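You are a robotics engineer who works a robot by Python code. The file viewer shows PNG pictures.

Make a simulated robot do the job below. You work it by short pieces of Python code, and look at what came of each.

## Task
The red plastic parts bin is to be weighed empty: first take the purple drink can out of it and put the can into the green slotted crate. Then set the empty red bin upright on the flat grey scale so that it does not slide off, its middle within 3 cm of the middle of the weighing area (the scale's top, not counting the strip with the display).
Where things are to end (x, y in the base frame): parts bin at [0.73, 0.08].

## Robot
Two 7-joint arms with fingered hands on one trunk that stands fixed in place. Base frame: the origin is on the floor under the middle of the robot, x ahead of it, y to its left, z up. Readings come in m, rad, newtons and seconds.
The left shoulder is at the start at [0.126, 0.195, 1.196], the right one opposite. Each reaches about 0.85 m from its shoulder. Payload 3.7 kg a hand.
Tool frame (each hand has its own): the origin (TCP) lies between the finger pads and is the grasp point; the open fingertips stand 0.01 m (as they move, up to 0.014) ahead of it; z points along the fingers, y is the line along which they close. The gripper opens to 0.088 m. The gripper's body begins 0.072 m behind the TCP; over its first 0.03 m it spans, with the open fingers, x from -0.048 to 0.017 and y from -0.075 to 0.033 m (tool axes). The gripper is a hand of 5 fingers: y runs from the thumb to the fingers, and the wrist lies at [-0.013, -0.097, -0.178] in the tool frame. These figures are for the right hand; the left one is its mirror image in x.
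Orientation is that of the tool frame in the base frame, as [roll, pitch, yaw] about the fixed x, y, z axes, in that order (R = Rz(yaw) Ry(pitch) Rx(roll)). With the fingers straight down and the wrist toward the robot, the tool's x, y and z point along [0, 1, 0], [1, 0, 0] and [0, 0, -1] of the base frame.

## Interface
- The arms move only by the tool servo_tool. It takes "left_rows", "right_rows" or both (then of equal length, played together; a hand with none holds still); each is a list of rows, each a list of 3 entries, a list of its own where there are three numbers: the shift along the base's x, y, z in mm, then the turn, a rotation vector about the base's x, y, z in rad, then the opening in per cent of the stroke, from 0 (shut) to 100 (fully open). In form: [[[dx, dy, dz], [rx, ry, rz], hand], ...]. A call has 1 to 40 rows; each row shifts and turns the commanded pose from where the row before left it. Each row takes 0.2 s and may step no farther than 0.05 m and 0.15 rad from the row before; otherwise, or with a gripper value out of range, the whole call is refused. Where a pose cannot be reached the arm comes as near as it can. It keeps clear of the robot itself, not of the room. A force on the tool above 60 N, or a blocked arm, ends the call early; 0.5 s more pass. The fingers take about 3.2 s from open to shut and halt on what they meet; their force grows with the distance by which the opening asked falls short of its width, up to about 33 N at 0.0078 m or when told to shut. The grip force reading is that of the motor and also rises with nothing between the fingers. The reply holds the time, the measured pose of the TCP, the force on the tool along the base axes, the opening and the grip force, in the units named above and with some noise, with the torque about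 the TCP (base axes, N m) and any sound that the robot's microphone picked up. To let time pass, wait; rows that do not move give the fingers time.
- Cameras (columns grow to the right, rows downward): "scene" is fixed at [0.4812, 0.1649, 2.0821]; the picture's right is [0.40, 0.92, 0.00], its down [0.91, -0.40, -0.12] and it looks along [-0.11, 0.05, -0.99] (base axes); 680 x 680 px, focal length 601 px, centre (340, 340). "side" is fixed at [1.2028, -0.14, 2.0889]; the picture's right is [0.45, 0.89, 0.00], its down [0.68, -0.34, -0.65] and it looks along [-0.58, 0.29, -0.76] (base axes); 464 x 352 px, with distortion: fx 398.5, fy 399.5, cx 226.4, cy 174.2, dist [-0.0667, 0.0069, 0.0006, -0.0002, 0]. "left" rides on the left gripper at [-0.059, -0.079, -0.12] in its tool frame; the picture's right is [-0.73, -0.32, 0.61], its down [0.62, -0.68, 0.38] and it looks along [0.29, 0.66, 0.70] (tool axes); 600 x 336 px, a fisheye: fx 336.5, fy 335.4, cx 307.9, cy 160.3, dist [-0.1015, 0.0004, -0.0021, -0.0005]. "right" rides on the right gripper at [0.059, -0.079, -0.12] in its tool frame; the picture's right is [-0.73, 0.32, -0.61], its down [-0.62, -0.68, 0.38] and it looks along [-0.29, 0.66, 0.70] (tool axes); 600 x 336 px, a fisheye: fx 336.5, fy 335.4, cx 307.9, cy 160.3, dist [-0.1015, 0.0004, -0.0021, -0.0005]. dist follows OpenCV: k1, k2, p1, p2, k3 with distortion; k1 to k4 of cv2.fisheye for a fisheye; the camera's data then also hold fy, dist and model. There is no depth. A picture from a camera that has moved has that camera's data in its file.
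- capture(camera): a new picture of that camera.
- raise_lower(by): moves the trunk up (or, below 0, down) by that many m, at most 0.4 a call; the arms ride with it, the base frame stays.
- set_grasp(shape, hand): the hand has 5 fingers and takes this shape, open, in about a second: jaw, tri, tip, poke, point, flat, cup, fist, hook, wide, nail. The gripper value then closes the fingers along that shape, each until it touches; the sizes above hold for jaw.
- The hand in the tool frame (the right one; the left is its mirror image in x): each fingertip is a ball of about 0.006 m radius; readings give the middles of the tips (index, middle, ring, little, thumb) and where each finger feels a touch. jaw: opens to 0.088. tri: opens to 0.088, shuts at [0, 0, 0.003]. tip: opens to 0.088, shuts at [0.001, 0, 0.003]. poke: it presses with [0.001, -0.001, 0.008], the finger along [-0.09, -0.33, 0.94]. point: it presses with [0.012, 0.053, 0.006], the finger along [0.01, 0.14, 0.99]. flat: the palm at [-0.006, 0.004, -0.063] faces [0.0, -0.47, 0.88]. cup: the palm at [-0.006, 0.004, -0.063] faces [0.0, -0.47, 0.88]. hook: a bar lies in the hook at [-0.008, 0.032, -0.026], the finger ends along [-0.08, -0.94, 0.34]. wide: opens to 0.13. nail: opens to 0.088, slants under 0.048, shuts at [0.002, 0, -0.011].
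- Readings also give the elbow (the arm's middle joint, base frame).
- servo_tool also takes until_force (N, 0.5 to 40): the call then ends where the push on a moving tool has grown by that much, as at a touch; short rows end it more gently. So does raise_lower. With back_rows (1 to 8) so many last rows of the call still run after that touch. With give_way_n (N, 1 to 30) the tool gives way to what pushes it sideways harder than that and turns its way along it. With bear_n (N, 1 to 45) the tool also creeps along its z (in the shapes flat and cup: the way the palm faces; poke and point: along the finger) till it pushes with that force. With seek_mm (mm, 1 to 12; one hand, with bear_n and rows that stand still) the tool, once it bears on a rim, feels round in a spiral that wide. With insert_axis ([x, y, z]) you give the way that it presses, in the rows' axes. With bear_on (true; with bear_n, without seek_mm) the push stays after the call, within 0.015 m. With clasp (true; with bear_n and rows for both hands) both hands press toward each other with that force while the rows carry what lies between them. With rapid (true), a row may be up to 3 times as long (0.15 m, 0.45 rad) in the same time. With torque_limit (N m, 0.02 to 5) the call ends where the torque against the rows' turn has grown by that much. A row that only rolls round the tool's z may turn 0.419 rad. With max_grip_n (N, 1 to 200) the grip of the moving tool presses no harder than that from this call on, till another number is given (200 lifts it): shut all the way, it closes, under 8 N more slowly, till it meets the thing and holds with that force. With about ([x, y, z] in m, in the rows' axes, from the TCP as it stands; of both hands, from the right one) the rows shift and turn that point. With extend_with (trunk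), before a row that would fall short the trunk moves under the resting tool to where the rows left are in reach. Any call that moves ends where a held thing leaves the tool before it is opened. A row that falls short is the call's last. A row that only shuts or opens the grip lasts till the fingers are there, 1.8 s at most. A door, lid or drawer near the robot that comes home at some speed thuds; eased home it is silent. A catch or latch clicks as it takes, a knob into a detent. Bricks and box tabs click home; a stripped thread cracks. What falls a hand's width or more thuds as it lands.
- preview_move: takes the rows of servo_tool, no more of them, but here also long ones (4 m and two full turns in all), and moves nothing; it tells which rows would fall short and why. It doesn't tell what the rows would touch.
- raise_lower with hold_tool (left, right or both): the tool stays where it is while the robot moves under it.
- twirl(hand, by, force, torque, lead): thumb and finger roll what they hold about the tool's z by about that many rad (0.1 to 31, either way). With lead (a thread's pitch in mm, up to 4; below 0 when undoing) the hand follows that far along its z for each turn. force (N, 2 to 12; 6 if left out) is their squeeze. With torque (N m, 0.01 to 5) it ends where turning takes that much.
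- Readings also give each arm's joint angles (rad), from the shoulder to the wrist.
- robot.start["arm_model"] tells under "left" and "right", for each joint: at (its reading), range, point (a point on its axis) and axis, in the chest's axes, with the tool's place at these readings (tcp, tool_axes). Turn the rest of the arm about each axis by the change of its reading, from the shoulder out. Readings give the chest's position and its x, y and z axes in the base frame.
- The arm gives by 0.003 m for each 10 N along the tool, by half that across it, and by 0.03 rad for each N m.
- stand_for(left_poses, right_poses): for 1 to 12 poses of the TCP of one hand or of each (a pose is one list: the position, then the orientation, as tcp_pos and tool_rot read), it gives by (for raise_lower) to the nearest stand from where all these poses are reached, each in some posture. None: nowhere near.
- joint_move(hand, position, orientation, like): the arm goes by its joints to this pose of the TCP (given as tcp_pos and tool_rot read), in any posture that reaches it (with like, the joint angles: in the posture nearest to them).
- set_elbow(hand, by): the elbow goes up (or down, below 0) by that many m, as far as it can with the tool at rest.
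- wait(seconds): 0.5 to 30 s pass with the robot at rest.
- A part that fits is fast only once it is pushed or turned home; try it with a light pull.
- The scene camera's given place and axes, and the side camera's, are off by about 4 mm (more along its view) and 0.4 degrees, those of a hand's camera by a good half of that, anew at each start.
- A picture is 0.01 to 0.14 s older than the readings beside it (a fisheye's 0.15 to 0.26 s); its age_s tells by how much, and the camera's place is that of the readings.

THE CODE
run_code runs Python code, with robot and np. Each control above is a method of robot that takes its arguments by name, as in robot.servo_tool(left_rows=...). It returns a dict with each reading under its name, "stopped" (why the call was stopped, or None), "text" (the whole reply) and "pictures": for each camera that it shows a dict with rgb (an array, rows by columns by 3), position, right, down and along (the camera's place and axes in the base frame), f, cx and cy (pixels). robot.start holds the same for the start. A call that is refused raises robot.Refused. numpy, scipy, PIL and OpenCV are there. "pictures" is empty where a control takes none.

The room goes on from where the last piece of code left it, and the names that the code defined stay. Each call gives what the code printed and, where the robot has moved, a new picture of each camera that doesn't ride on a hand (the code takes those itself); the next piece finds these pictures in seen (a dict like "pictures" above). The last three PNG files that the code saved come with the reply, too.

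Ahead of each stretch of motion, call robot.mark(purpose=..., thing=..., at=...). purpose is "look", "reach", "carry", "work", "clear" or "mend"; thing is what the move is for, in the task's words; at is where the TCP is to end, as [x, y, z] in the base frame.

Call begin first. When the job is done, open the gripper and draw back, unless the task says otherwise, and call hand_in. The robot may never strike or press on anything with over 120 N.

Request:
begin()

```text
The code runs in /workdir/runs/start0.
time: 0.0
left_tcp_pos: [0.309, 0.3897, 1.283]
left_tool_rot: [3.141, 0.001, 1.571]
left_ft_force: [-0.1, 0.2, -0.6]
left_ft_torque: [-0.01, 0.0, 0.04]
left_opening: 0.0876
left_grip_force: 0.0
left_shape: jaw
left_fingertips: [[-0.0047, 0.0493, 0.0017], [0.0093, 0.0505, 0.0028], [0.0234, 0.0501, 0.0001], [0.0361, 0.0487, -0.0152], [0.0003, -0.0496, 0.0007]]
left_joint angles: [1.475, 2.154, -0.361, 2.187, 2.126, -1.511, 0.332]
left_elbow: [-0.0269, 0.4805, 1.2819]
right_tcp_pos: [0.4979, -0.0166, 1.3733]
right_tool_rot: [-3.139, 0.001, 1.571]
right_ft_force: [0.4, -0.1, -0.2]
right_ft_torque: [0.0, -0.02, 0.0]
right_opening: 0.0874
right_grip_force: 0.0
right_shape: jaw
right_fingertips: [[0.0053, 0.0492, 0.002], [-0.0081, 0.0507, 0.0026], [-0.0227, 0.0504, 0.0002], [-0.0356, 0.0476, -0.0156], [0.0004, -0.0504, 0.0007]]
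right_joint angles: [2.464, 0.382, -1.197, 1.644, -1.552, 1.941, -1.878]
right_elbow: [0.3748, -0.2929, 1.3935]
trunk travel left (down, up): [-0.216, 0.2]
chest position: [0.1057, 0.0001, 1.201]
chest axes: [[0.967, 0.0, -0.2548], [0.0, 1.0, 0.0], [0.2548, 0.0, 0.967]]
at 0 s; pictures: scene, side
```

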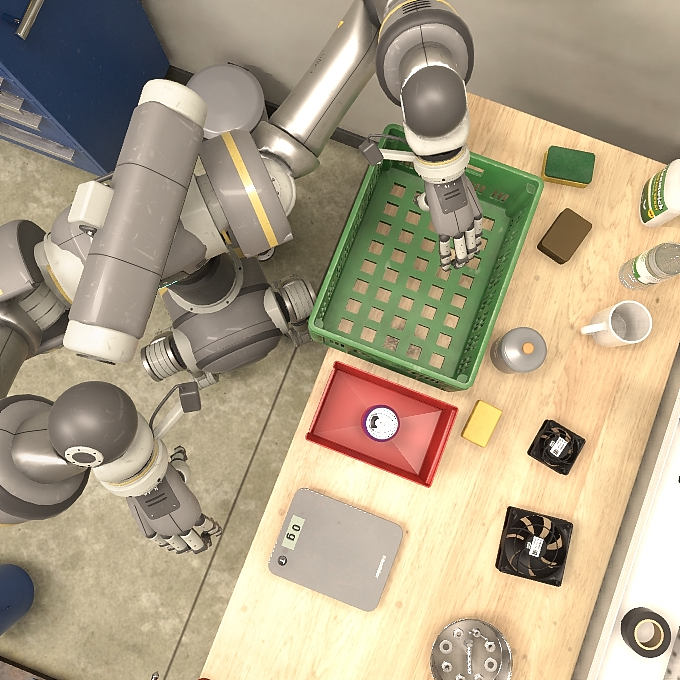

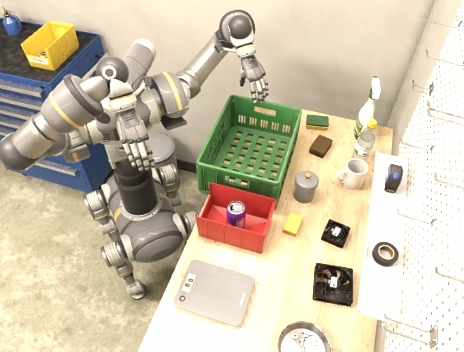

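```python
import numpy as np, cv2
from PIL import Image
print(robot.start.keys())
for k,v in robot.start['pictures'].items():
    print(k,{a:(b if a!='rgb' else b.shape) for a,b in v.items()})
print(robot.start['arm_model'])
P=robot.start['pictures']
def crop(p,box,s,name):
    im=Image.fromarray(p['rgb']).crop(box)
    im=im.resize((im.width*s,im.height*s),Image.BICUBIC); im.save(name)
crop(P['scene'],(250,330,520,630),4,'a.png')
crop(P['side'],(160,160,320,340),6,'b.png')
crop(P['scene'],(290,110,570,410),4,'c.png')
```

```text
dict_keys(['stopped', 'text', 'time', 'left_tcp_pos', 'left_tool_rot', 'left_ft_force', 'left_ft_torque', 'left_opening', 'left_grip_force', 'left_shape', 'left_fingertips', 'left_joint angles', 'left_elbow', 'right_tcp_pos', 'right_tool_rot', 'right_ft_force', 'right_ft_torque', 'right_opening', 'right_grip_force', 'right_shape', 'right_fingertips', 'right_joint angles', 'right_elbow', 'trunk travel left (down, up)', 'chest position', 'chest axes', 'pictures', 'arm_model'])
scene {'position': array([0.4812, 0.1649, 2.0821]), 'right': array([0.4023, 0.9155, 0.    ]), 'down': array([ 0.909 , -0.3995, -0.1188]), 'along': array([-0.1088,  0.0478, -0.9929]), 'f': 600.9, 'cx': 340.0, 'cy': 340.0, 'age_s': 0.07, 'rgb': (680, 680, 3)}
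right {'position': array([0.4204, 0.0423, 1.495 ]), 'right': array([ 0.324 , -0.726 ,  0.6066]), 'down': array([-0.682 , -0.6237, -0.3822]), 'along': array([ 0.6558, -0.2898, -0.6971]), 'f': 336.5, 'cx': 307.9, 'cy': 160.3, 'fy': 335.4, 'dist': array([-0.1015,  0.0004, -0.0021, -0.0005]), 'model': 'fisheye', 'age_s': 0.198, 'rgb': (336, 600, 3)}
left {'position': array([0.23  , 0.3325, 1.4041]), 'right': array([-0.3233, -0.7268, -0.6059]), 'down': array([-0.6819,  0.6229, -0.3834]), 'along': array([ 0.6561,  0.2893, -0.697 ]), 'f': 336.5, 'cx': 307.9, 'cy': 160.3, 'fy': 335.4, 'dist': array([-0.1015,  0.0004, -0.0021, -0.0005]), 'model': 'fisheye', 'age_s': 0.205, 'rgb': (336, 600, 3)}
side {'position': array([ 1.2028, -0.14  ,  2.0889]), 'right': array([0.4477, 0.8942, 0.    ]), 'down': array([ 0.6802, -0.3405, -0.6492]), 'along': array([-0.5805,  0.2906, -0.7606]), 'f': 398.5, 'cx': 226.4, 'cy': 174.2, 'fy': 399.5, 'dist': array([-0.0667,  0.0069,  0.0006, -0.0002,  0.    ]), 'model': 'radial', 'age_s': 0.073, 'rgb': (352, 464, 3)}
{'left': {'at': [1.47445, 2.15339, -0.36198, 2.1876, 2.12599, -1.51215, 0.33091], 'range': [[-1.15192, 2.96706], [-0.40143, 2.56563], [-2.56563, 2.56563], [0.03491, 2.51327], [-2.86234, 2.86234], [-2.00713, 2.00713], [-3.00197, 3.00197]], 'point': [[0.02, 0.125, 0.0], [0.02, 0.195, 0.0], [-0.0347, 0.2784, 0.0053], [-0.1507, 0.4787, 0.0447], [-0.0955, 0.4707, 0.131], [0.0361, 0.403, 0.2784], [0.0793, 0.403, 0.2443]], 'axis': [[0.0, -1.0, 0.0], [0.0961, 0.0, 0.9954], [0.5476, -0.835, -0.0529], [0.7433, 0.5145, -0.4275], [-0.6302, 0.3241, -0.7055], [-0.2011, -0.9458, -0.2549], [-0.7856, 0.0003, 0.6188]], 'slides': [False, False, False, False, False, False, False], 'tcp': [0.1752, 0.3903, 0.1311], 'tool_axes': [[0.0001, 1.0, -0.0004], [0.9669, 0.0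, 0.255], [0.255, -0.0004, -0.9669]]}, 'right': {'at': [2.46353, 0.38258, -1.1966, 1.64393, -1.55195, 1.94081, -1.8785], 'range': [[-1.15192, 2.96706], [-0.40143, 2.56563], [-2.56563, 2.56563], [0.03491, 2.51327], [-2.86234, 2.86234], [-2.00713, 2.00713], [-3.00197, 3.00197]], 'point': [[0.02, -0.125, 0.0], [0.02, -0.195, 0.0], [0.0781, -0.2323, 0.0721], [0.2116, -0.2933, 0.2554], [0.2182, -0.2153, 0.322], [0.1954, -0.0297, 0.4151], [0.2386, -0.0297, 0.381]], 'axis': [[0.0, -1.0, 0.0], [0.7788, 0.0, -0.6272], [0.5819, -0.3733, 0.7225], [-0.8105, -0.3391, 0.4776], [-0.1091, 0.8885, 0.4457], [-0.5906, 0.3027, -0.748], [0.7849, 0.0003, -0.6197]], 'slides': [False, False, False, False, False, False, False], 'tcp': [0.3342, -0.017, 0.2677], 'tool_axes': [[-0.0003, 1.0, 0.0], [0.9672, 0.0003, 0.2539], [0.2539, 0.0001, -0.9672]]}}
at 0 s; pictures: a.png, b.png, c.png
```

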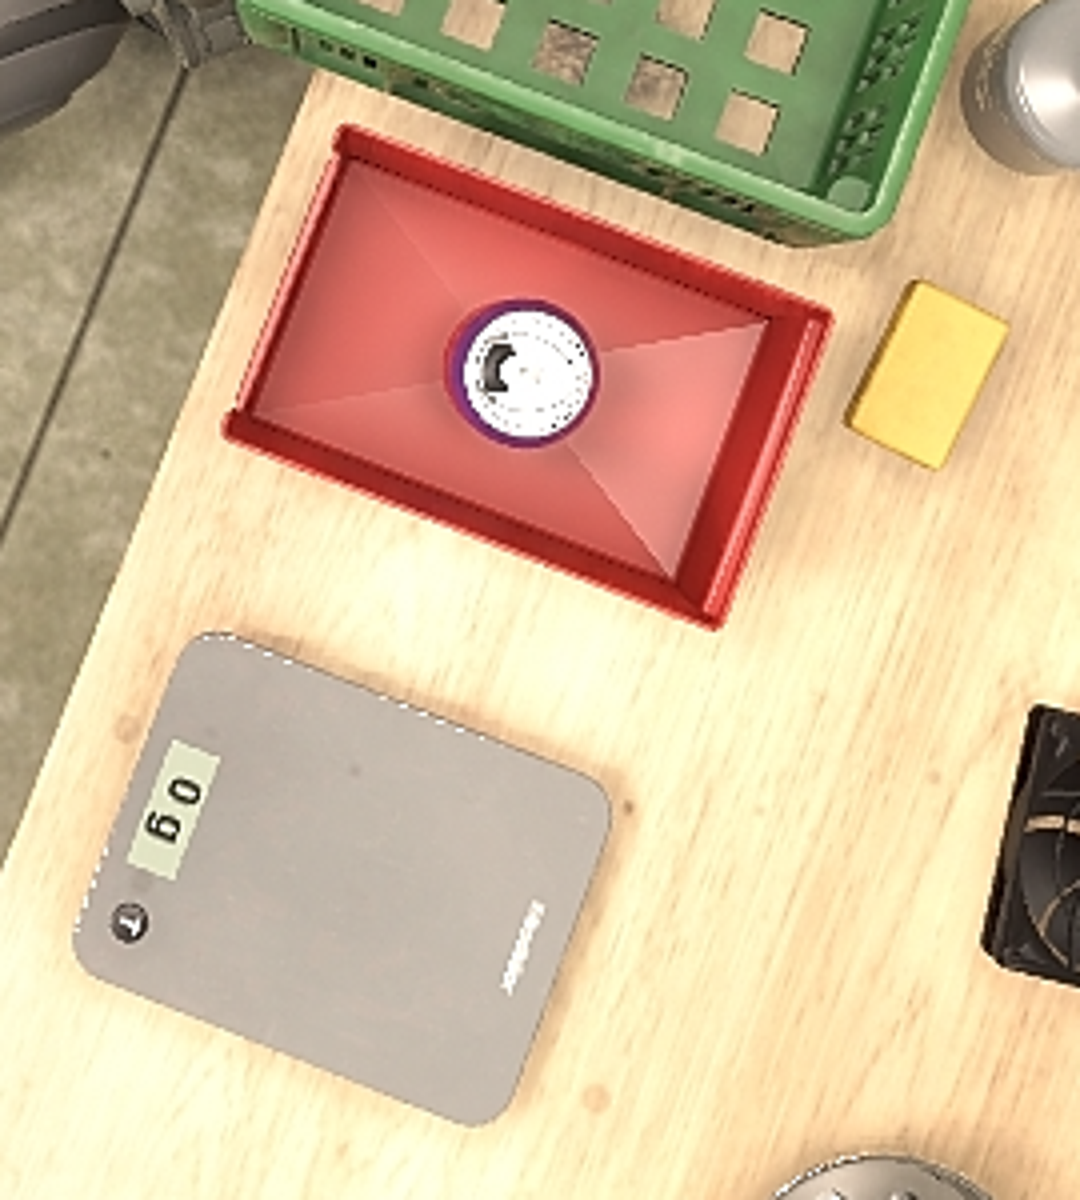

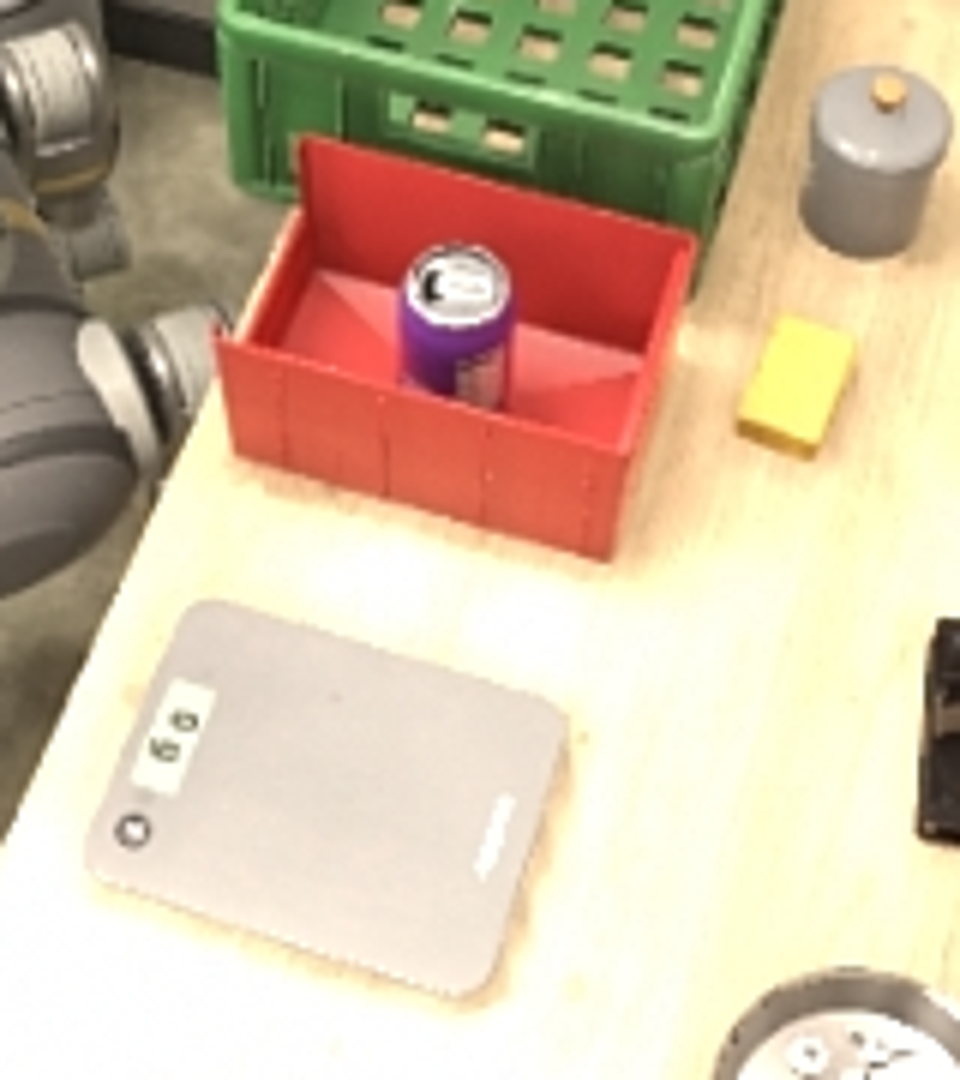

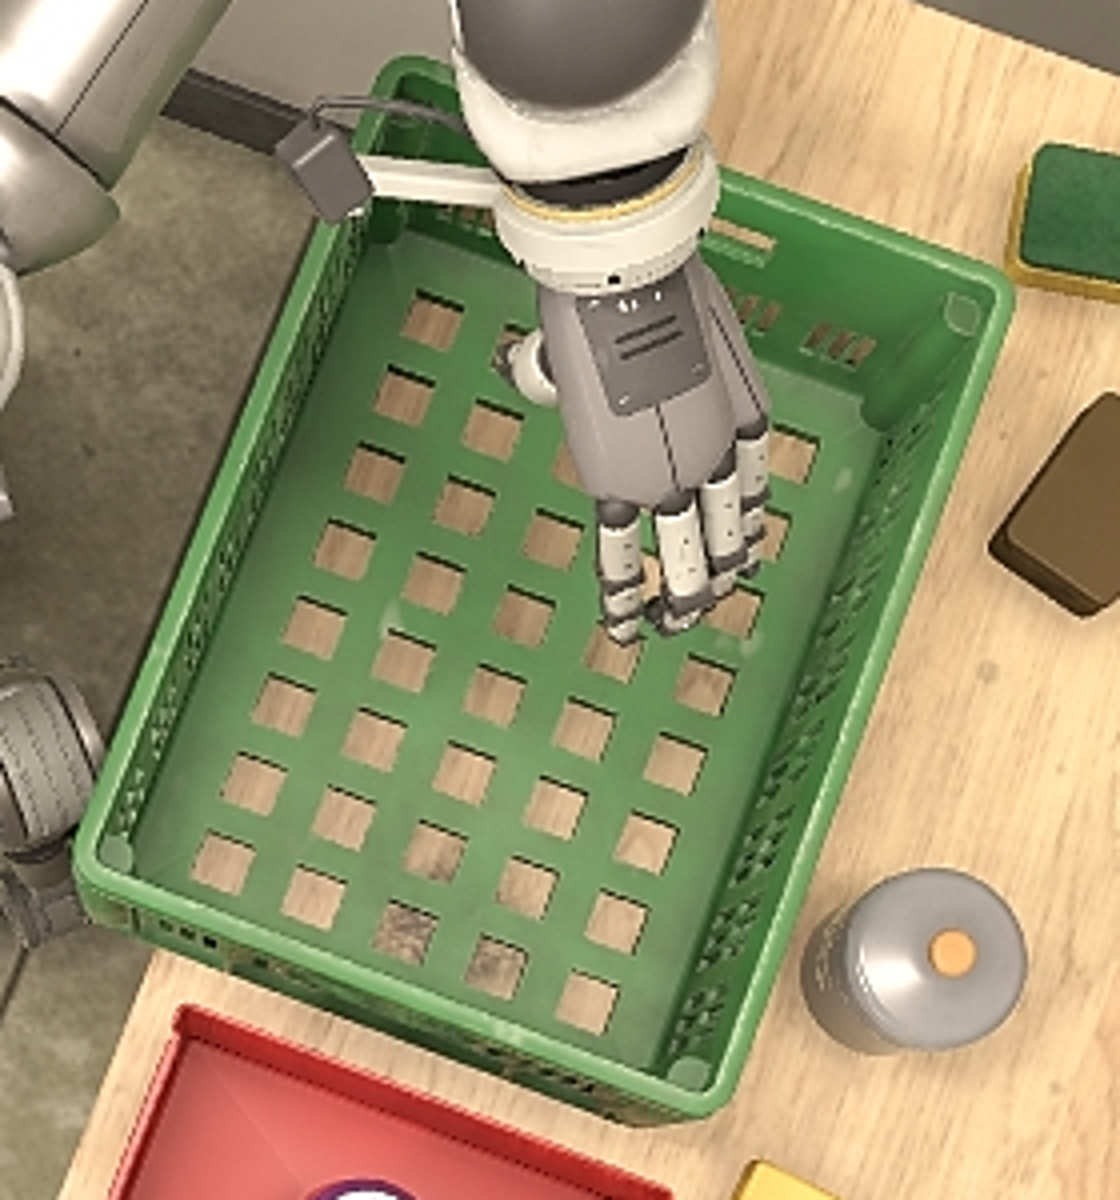

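```python
from scipy.spatial.transform import Rotation as Rot
np.set_printoptions(precision=4,suppress=True)
def KD(p):
    return np.array([[p['f'],0,p['cx']],[0,p.get('fy',p['f']),p['cy']],[0,0,1.]])
def ray(p,u,v):
    K=KD(p); pt=np.array([[[u,v]]],float)
    if p.get('model')=='fisheye': x,y=cv2.fisheye.undistortPoints(pt,K,np.array(p['dist'],float))[0,0]
    elif 'dist' in p: x,y=cv2.undistortPoints(pt,K,np.array(p['dist'],float))[0,0]
    else: x,y=(u-p['cx'])/p['f'],(v-p['cy'])/p['f']
    d=x*np.array(p['right'])+y*np.array(p['down'])+np.array(p['along'])
    return np.array(p['position']),d/np.linalg.norm(d)
def proj(p,X):
    X=np.atleast_2d(X)-np.array(p['position'])
    C=np.stack([X@p['right'],X@p['down'],X@p['along']],1)
    K=KD(p)
    if p.get('model')=='fisheye':
        r=np.hypot(C[:,0],C[:,1]); th=np.arctan2(r,C[:,2]); k=p['dist']
        td=th*(1+k[0]*th**2+k[1]*th**4+k[2]*th**6+k[3]*th**8)
        return np.stack([K[0,0]*td*C[:,0]/r+K[0,2],K[1,1]*td*C[:,1]/r+K[1,2]],1)
    d=np.array(p.get('dist',np.zeros(5)),float)
    return cv2.projectPoints(C.reshape(-1,1,3),np.zeros(3),np.zeros(3),K,d)[0].reshape(-1,2)
def tri(*rs):
    A=np.zeros((3,3));b=np.zeros(3)
    for o,d in rs:
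        M=np.eye(3)-np.outer(d,d);A+=M;b+=M@o
    X=np.linalg.solve(A,b)
    return X,[round(float(np.linalg.norm(np.cross(X-o,d))),4) for o,d in rs]
def onz(p,u,v,z):
    o,d=ray(p,u,v); return o+d*(z-o[2])/d[2]
S=P['scene'];D=P['side']
A=lambda x,y:(250+x/4-0.5,330+y/4-0.5)
B=lambda x,y:(160+x/6-0.5,160+y/6-0.5)
pairs={'can top':((528,372),(458,285)),
'bin near-right top':((345,128),(304,137)),
'bin near-left top':((830,316),(696,238)),
'bin far-left top':((718,628),(628,452)),
'bin far-right top':((226,434),(218,337)),
'T':((128,922),(132,830)),
'logo':((523,947),(494,838)),
'dispTL':((176,741),(172,678)),'dispTR':((220,757),(216,689)),'dispBR':((173,881),(178,796)),'dispBL':((128,863),(132,783)),
'knot':((628,806),(583,737)),
'spot':((354,769),(335,697)),
}
for k,(a,b) in pairs.items():
    print(k,*tri(ray(S,*A(*a)),ray(D,*B(*b))))
Image.fromarray(P['left']['rgb']).resize((1200,672),Image.BICUBIC).save('a.png')
Image.fromarray(P['right']['rgb']).resize((1200,672),Image.BICUBIC).save('b.png')
crop(D,(185,80,325,220),8,'c.png')
```

```text
can top [0.5287 0.2275 1.0239] [0.0041, 0.0041]
bin near-right top [0.3987 0.1964 1.0268] [0.0032, 0.0032]
bin near-left top [0.5601 0.3593 1.0245] [0.0051, 0.0051]
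bin far-left top [0.6618 0.258  1.0218] [0.0042, 0.0042]
bin far-right top [0.5003 0.0964 1.0229] [0.0042, 0.0042]
T [ 0.6905 -0.0424  0.9167] [0.0039, 0.0039]
logo [0.7762 0.1221 0.9135] [0.0041, 0.0041]
dispTL [0.6231 0.0101 0.9196] [0.0029, 0.0029]
dispTR [0.6387 0.0274 0.9193] [0.0043, 0.0043]
dispBR [ 0.6828 -0.0149  0.9151] [0.0052, 0.0052]
dispBL [ 0.6662 -0.0323  0.9152] [0.0038, 0.0038]
knot [0.7415 0.1945 0.8966] [0.0045, 0.0045]
spot [0.6697 0.0826 0.9159] [0.0043, 0.0043]
at 0 s; pictures: a.png, b.png, c.png
```

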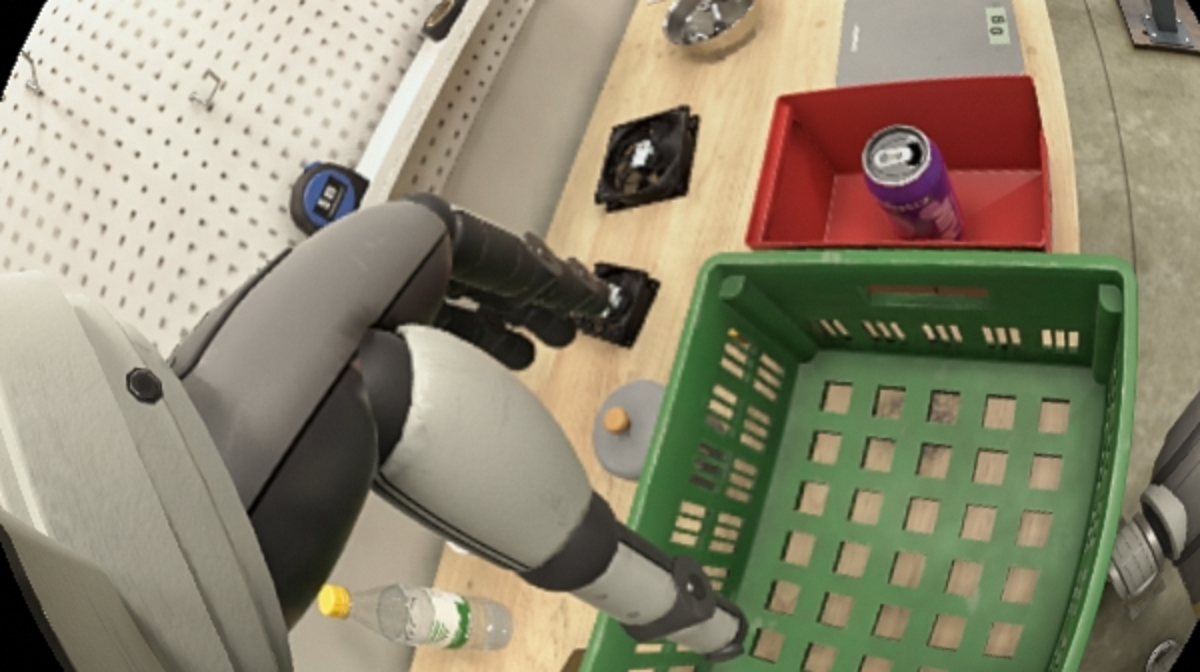

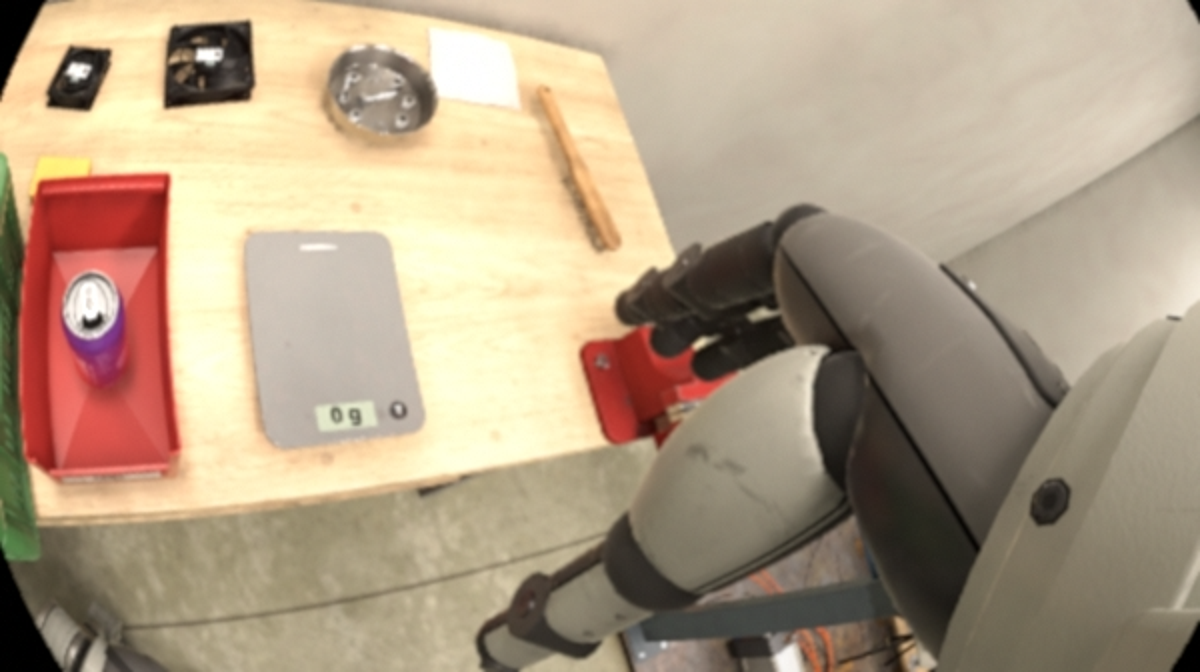

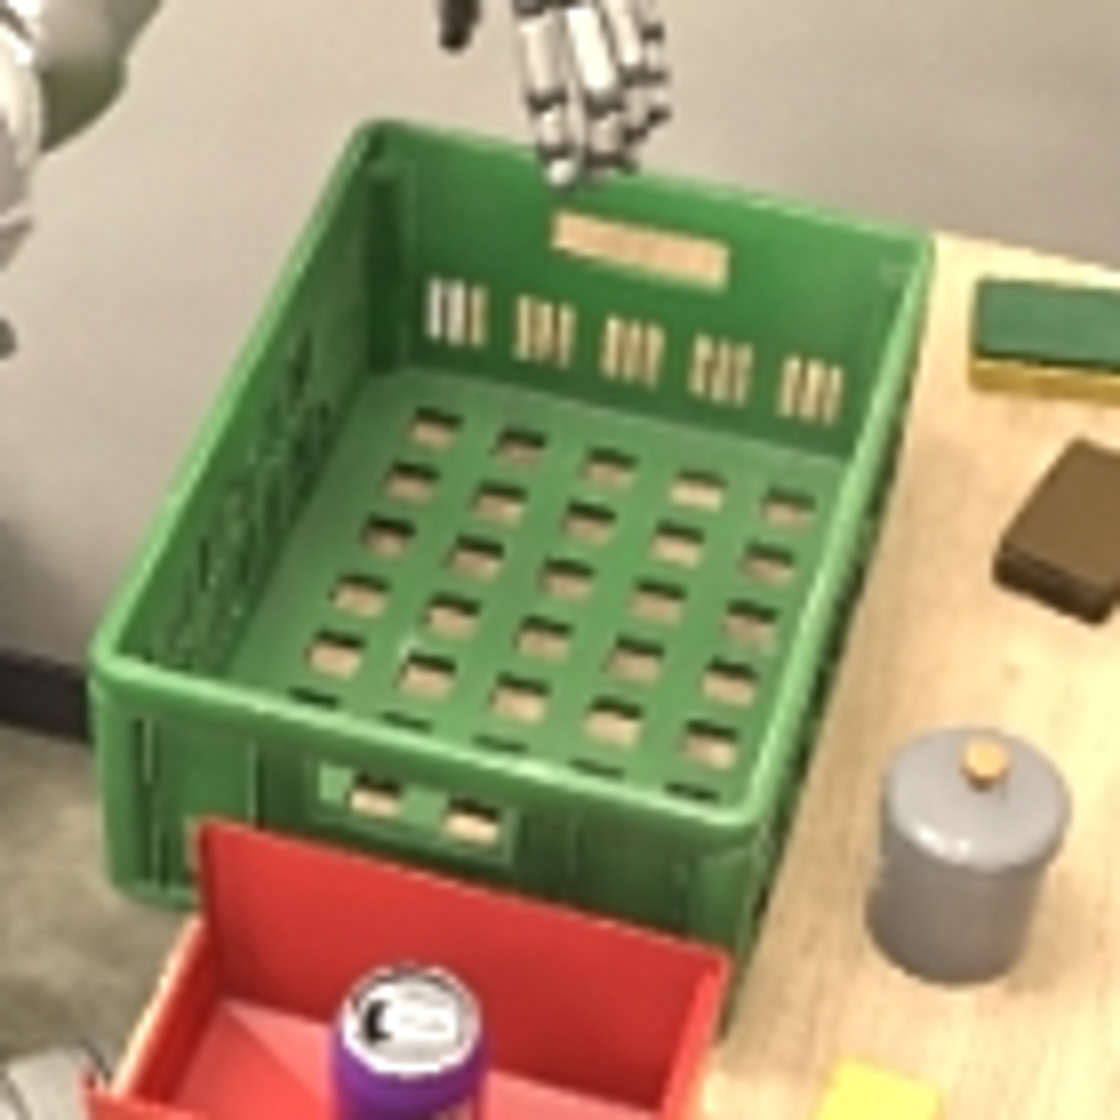

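```python
def cap(c,n=1):
    ps=[]
    for i in range(n):
        r=robot.capture(camera=c)
        ps.append(r['pictures'][c] if 'pictures' in r else r)
    p=dict(ps[-1]); p['rgb']=np.mean([q['rgb'].astype(float) for q in ps],0).round().astype(np.uint8)
    for k in ['position','right','down','along']: p[k]=np.mean([q[k] for q in ps],0)
    return p
L0=cap('left',4);R0=cap('right',4);S=cap('scene',4);D=cap('side',4)
crop(L0,(340,0,580,200),5,'a.png')
crop(R0,(0,60,240,260),5,'b.png')
crop(S,(295,350,475,500),7,'c.png')
```

```text
at 0 s; pictures: a.png, b.png, c.png
```

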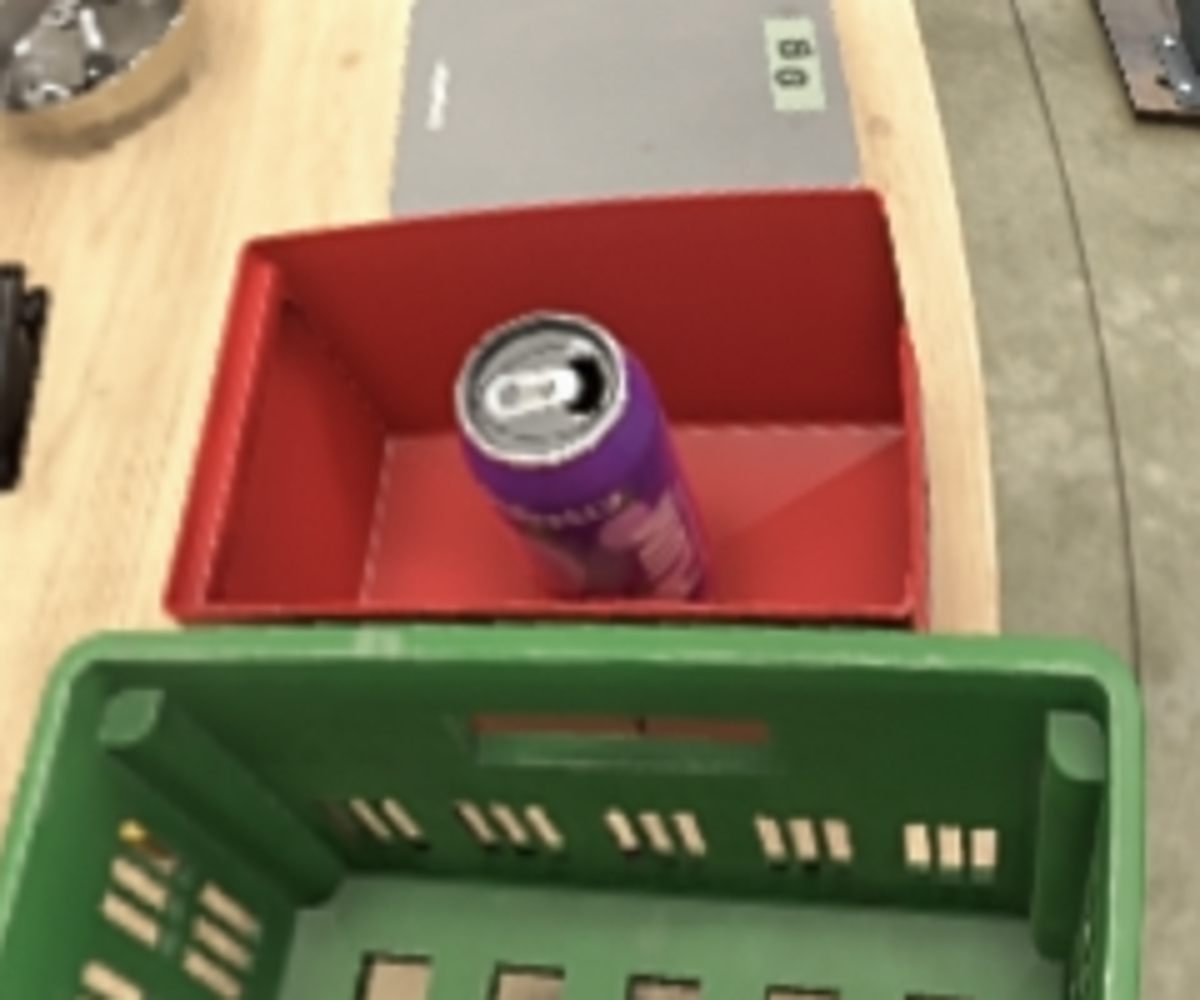

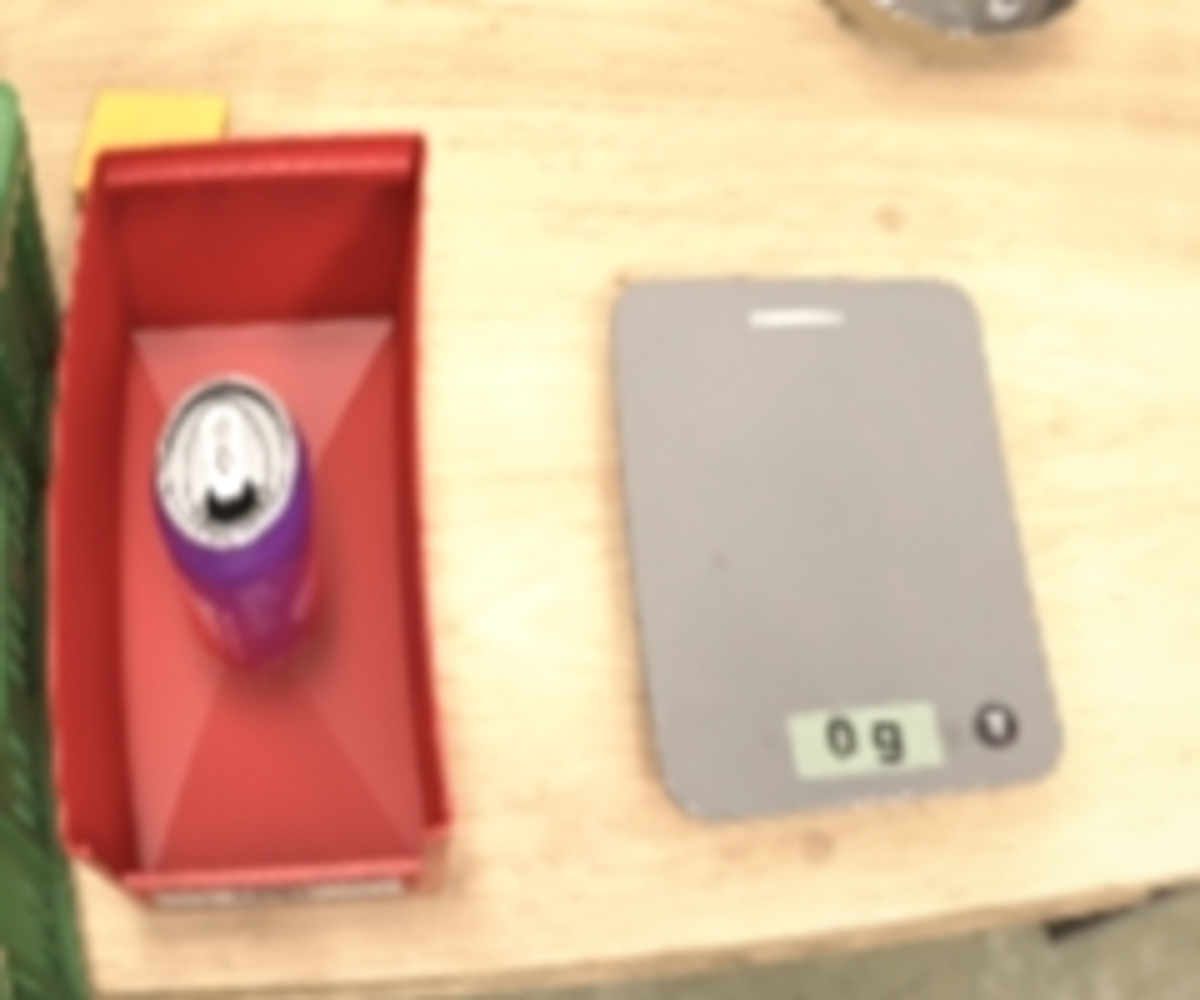

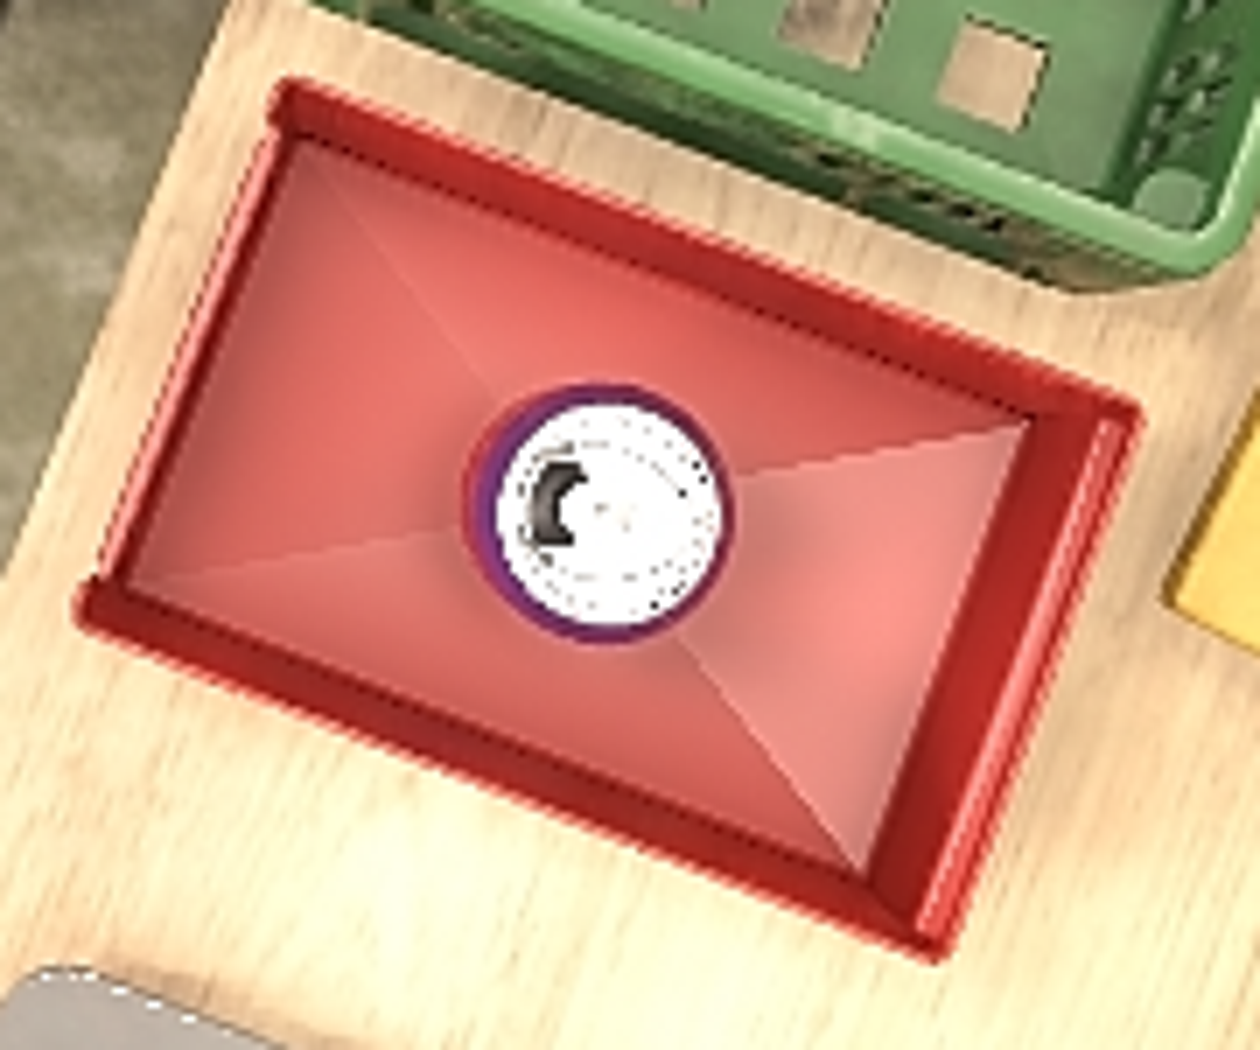

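```python
from scipy.optimize import least_squares
Lc=lambda x,y:(340+x/5-0.5,y/5-0.5)
Rc=lambda x,y:(x/5-0.5,60+y/5-0.5)
Sc=lambda x,y:(295+x/7-0.5,350+y/7-0.5)
C=lambda x,y:(290+x/4-0.5,110+y/4-0.5)
Dc=lambda x,y:(185+x/8-0.5,80+y/8-0.5)
L2=lambda x,y:(x/2-0.5,y/2-0.5)
obs={
'can':dict(S=Sc(609,514),D=B(458,285),L=Lc(541,388),R=Rc(228,462)),
'b1':dict(S=Sc(287,78),D=B(303,136),L=Lc(912,613),R=Rc(66,850)),
'b2':dict(S=Sc(1143,405),D=B(697,237),L=Lc(163,614),R=Rc(97,150)),
'b3':dict(S=Sc(945,965),D=B(628,452),L=Lc(245,241),R=Rc(425,132)),
'b4':dict(S=Sc(72,620),D=B(217,338),L=Lc(879,189),R=Rc(451,828)),
'f3':dict(S=Sc(866,876),L=Lc(386,434),R=Rc(393,318)),
'f2':dict(S=Sc(1028,420),R=Rc(133,329)),
'T':dict(S=A(128,922),D=B(132,830),R=Rc(996,724)),
'logo':dict(S=A(523,947),D=B(494,838),L=Lc(438,96),R=Rc(796,318)),
'dTL':dict(S=A(176,741),D=B(172,678),L=Lc(826,109),R=Rc(799,781)),
'dTR':dict(S=A(220,757),D=B(216,689),L=Lc(774,110),R=Rc(786,712)),
'dBR':dict(S=A(173,881),D=B(178,796),L=Lc(764,19),R=Rc(934,701)),
'dBL':dict(S=A(128,863),D=B(132,783),L=Lc(812,17),R=Rc(947,767)),
'knot':dict(S=A(628,806),D=B(583,737),R=Rc(623,280)),
'spot':dict(S=A(354,769),D=B(335,697),L=Lc(648,147),R=Rc(720,560)),
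'knot2':dict(S=A(596,1098),L=Lc(350,59),R=Rc(890,217)),
'knot3':dict(S=A(127,728),L=Lc(879,126),R=Rc(818,846)),
'knob':dict(S=C(952,953),D=Dc(986,757),L=L2(615,420)),
'post2':dict(S=C(688,1073),L=Lc(133,715)),
'post1':dict(S=C(116,855),L=Lc(1076,745)),
'hA':dict(S=C(432,319),D=Dc(436,425)),
'hB':dict(S=C(314,627),D=Dc(336,651),L=L2(1013,640)),
'hC':dict(S=C(586,1001),L=L2(836,397)),
'hD':dict(S=C(224,864),L=L2(1054,415)),
'hE':dict(S=C(673,764),D=Dc(709,741),L=L2(798,548)),
'c1':dict(S=C(88,872),D=Dc(103,664),L=Lc(1118,668)),
'c2':dict(S=C(715,1100),D=Dc(745,820),L=Lc(80,655)),
'c3':dict(S=C(1003,280),D=Dc(925,238)),
'c4':dict(S=C(393,68),D=Dc(372,127)),
}
obs['hB']['L']=L2(1021,584)
cams=dict(S=S,D=D,L=L0,R=R0)
def adj(p,x):
    q=dict(p);Rm=Rot.from_rotvec(x[3:]).as_matrix()
    q['position']=p['position']+x[:3]
    for k in['right','down','along']:q[k]=Rm@p[k]
    return q
names=list(obs)
X0=np.array([tri(*[ray(cams[c],*uv) for c,uv in obs[n].items()])[0] for n in names])
sig=dict(S=(0.004,0.007),D=(0.004,0.007),L=(0.0022,0.004),R=(0.0022,0.004))
def res(x,show=False):
    r=[];cs={}
    for i,c in enumerate(cams):
        cs[c]=adj(cams[c],x[6*i:6*i+6]); r+=list(x[6*i:6*i+3]/sig[c][0])+list(x[6*i+3:6*i+6]/sig[c][1])
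    X=x[24:].reshape(-1,3)
    for n,Xi in zip(names,X):
        e={c:(proj(cs[c],Xi)[0]-uv) for c,uv in obs[n].items()}
        if show: print(n,Xi,{c:round(float(np.linalg.norm(v)),1) for c,v in e.items()})
        for v in e.values(): r+=list(v/0.5)
    return cs if show else np.array(r)
so=least_squares(res,np.r_[np.zeros(24),X0.ravel()],loss='soft_l1',x_scale=0.003)
cs=res(so.x,True);print(so.x[:24].reshape(4,6))
PT=dict(zip(names,so.x[24:].reshape(-1,3)))
```

```text
can [0.5317 0.2338 1.0201] {'S': 0.1, 'D': 0.4, 'L': 0.7, 'R': 0.5}
b1 [0.3976 0.2039 1.0197] {'S': 0.5, 'D': 0.3, 'L': 0.1, 'R': 0.3}
b2 [0.5615 0.3687 1.02  ] {'S': 0.4, 'D': 0.1, 'L': 0.3, 'R': 0.5}
b3 [0.6657 0.2645 1.0204] {'S': 0.3, 'D': 0.3, 'L': 0.2, 'R': 0.1}
b4 [0.5016 0.1003 1.0208] {'S': 0.3, 'D': 0.8, 'L': 0.2, 'R': 0.2}
f3 [0.6556 0.2646 0.9056] {'S': 0.3, 'L': 0.2, 'R': 0.5}
f2 [0.5609 0.3584 0.907 ] {'S': 0.2, 'R': 0.2}
T [ 0.6935 -0.0359  0.915 ] {'S': 0.3, 'D': 0.2, 'R': 0.5}
logo [0.7792 0.1286 0.9129] {'S': 0.1, 'D': 0.2, 'L': 0.2, 'R': 0.4}
dTL [0.6251 0.0161 0.9141] {'S': 0.8, 'D': 0.4, 'L': 0.0, 'R': 0.5}
dTR [0.6416 0.0339 0.9161] {'S': 0.4, 'D': 0.1, 'L': 0.2, 'R': 0.3}
dBR [ 0.6852 -0.0099  0.9139] {'S': 0.3, 'D': 0.7, 'L': 0.2, 'R': 0.2}
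dBL [ 0.6683 -0.0273  0.9129] {'S': 0.7, 'D': 0.3, 'L': 0.4, 'R': 0.7}
knot [0.7449 0.2008 0.897 ] {'S': 0.3, 'D': 0.2, 'R': 0.3}
spot [0.6727 0.089  0.9145] {'S': 0.2, 'D': 0.1, 'L': 0.1, 'R': 0.3}
knot2 [0.8603 0.1314 0.8967] {'S': 0.1, 'L': 0.1, 'R': 0.1}
knot3 [ 0.6134 -0.0044  0.897 ] {'S': 0.0, 'L': 0.1, 'R': 0.1}
knob [0.5156 0.5296 1.0139] {'S': 0.2, 'D': 0.4, 'L': 0.1}
post2 [0.5156 0.3898 1.0488] {'S': 0.2, 'L': 0.2}
post1 [0.3295 0.2031 1.048 ] {'S': 0.6, 'L': 0.5}
hA [0.1205 0.4648 0.9076] {'S': 0.1, 'D': 0.1}
hB [0.2432 0.3437 0.9096] {'S': 0.1, 'D': 0.2, 'L': 0.1}
hC [0.4682 0.39   0.9097] {'S': 0.3, 'L': 0.3}
hD [0.3339 0.2541 0.9076] {'S': 0.1, 'L': 0.1}
hE [0.3783 0.4795 0.9098] {'S': 0.3, 'D': 0.1, 'L': 0.2}
c1 [0.3313 0.1871 1.0624] {'S': 1.0, 'D': 0.3, 'L': 0.6}
c2 [0.5301 0.3903 1.0653] {'S': 1.1, 'D': 0.3, 'L': 0.5}
c3 [0.2531 0.665  1.063 ] {'S': 0.1, 'D': 0.3}
c4 [0.0548 0.4577 1.0631] {'S': 0.1, 'D': 0.3}
[[-0.001   0.0006  0.003   0.0087 -0.0041 -0.0018]
 [-0.0003  0.0017 -0.001   0.0001 -0.0013 -0.0006]
 [-0.0002 -0.0009 -0.0011  0.0007  0.0036 -0.0005]
 [ 0.0007  0.0002  0.0006 -0.0005 -0.0004 -0.0008]]
at 0 s; pictures: none, as the robot has not moved
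```

```python
u=np.array([1,1,0])/2**.5; n=np.array([1,-1,0])/2**.5; ez=np.array([0,0,1.])
sn=lambda X:np.array([X@u,X@n,X[2]])
for k in['b1','b2','b3','b4','f2','f3','T','dTL','dTR','dBR','can','c1','c2','logo']:print(k,sn(PT[k]))
for a,b in[((272,137),(125,880)),((107,572),(418,866))]:
    X,e=tri(ray(cs['S'],*Sc(*a)),ray(cs['R'],*Rc(*b)));print('front top',sn(X),e)
for b in[(234,455),(611,562)]: print('foot',sn(onz(cs['D'],*B(*b),0.897)))
def ortho(p,z,s0,s1,n0,n1,res=0.0003,grid=0.02):
    ss=np.arange(s0,s1,res);nn=np.arange(n0,n1,res)
    SS,NN=np.meshgrid(ss,nn)
    X=SS.reshape(-1,1)*u+NN.reshape(-1,1)*n+z*ez
    uv=proj(p,X).reshape(*SS.shape,2).astype(np.float32)
    im=cv2.remap(p['rgb'],uv[...,0],uv[...,1],cv2.INTER_CUBIC)
    for s in np.arange(np.ceil(s0/grid)*grid,s1,grid):
        x=int(round((s-s0)/res));cv2.line(im,(x,0),(x,12),(0,0,255),1);cv2.putText(im,'%.2f'%s,(x-15,25),0,0.4,(0,0,255))
    for s in np.arange(np.ceil(n0/grid)*grid,n1,grid):
        y=int(round((s-n0)/res));cv2.line(im,(0,y),(12,y),(0,0,255),1);cv2.putText(im,'%.2f'%s,(14,y+4),0,0.4,(0,0,255))
    return im
Image.fromarray(ortho(cs['S'],0.914,0.41,0.71,0.33,0.59)).save('a.png')
Image.fromarray(ortho(cs['S'],1.020,0.39,0.69,0.08,0.32)).save('b.png')
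crop(D,(190,175,285,260),12,'c.png')
for nm,lp,rp in[('can',[[0.5317,0.2338,0.988,np.pi,0,np.radians(135)],[0.34,0.382,0.992,np.pi,0,np.radians(135)],[0.34,0.382,1.19,np.pi,0,np.radians(135)]],None),
 ('bin0',[[0.612,0.315,0.99,np.pi,0,np.radians(135)]],[[0.45,0.152,0.94,np.pi,0,np.radians(135)]]),
 ('bin1',[[0.82,0.17,1.01,np.pi,0,np.radians(135)]],[[0.66,0.01,0.96,np.pi,0,np.radians(135)]])]:
    kw=dict(left_poses=lp); 
    if rp: kw['right_poses']=rp
    print(nm,robot.stand_for(**kw))
```

```text
b1 [0.4254 0.137  1.0197]
b2 [0.6578 0.1364 1.02  ]
b3 [0.6578 0.2837 1.0204]
b4 [0.4256 0.2838 1.0208]
f2 [0.65   0.1432 0.907 ]
f3 [0.6507 0.2765 0.9056]
T [0.465  0.5157 0.915 ]
dTL [0.4534 0.4306 0.9141]
dTR [0.4777 0.4297 0.9161]
dBR [0.4775 0.4915 0.9139]
can [0.5413 0.2107 1.0201]
c1 [0.3666 0.102  1.0624]
c2 [0.6508 0.0988 1.0653]
logo [0.6419 0.4601 0.9129]
front top [0.4262 0.149  0.967 ] [0.0005, 0.0005]
front top [0.4271 0.2715 0.9573] [0.0007, 0.0007]
foot [0.4295 0.2804 0.897 ]
foot [0.6552 0.279  0.897 ]
can {'stopped': None, 'text': 'by: None', 'by': None, 'pictures': {}}
bin0 {'stopped': None, 'text': 'by: 0.0', 'by': 0.0, 'pictures': {}}
bin1 {'stopped': None, 'text': 'by: -0.2', 'by': -0.2, 'pictures': {}}
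at 0 s; pictures: scene, side, a.png, b.png, c.png
```

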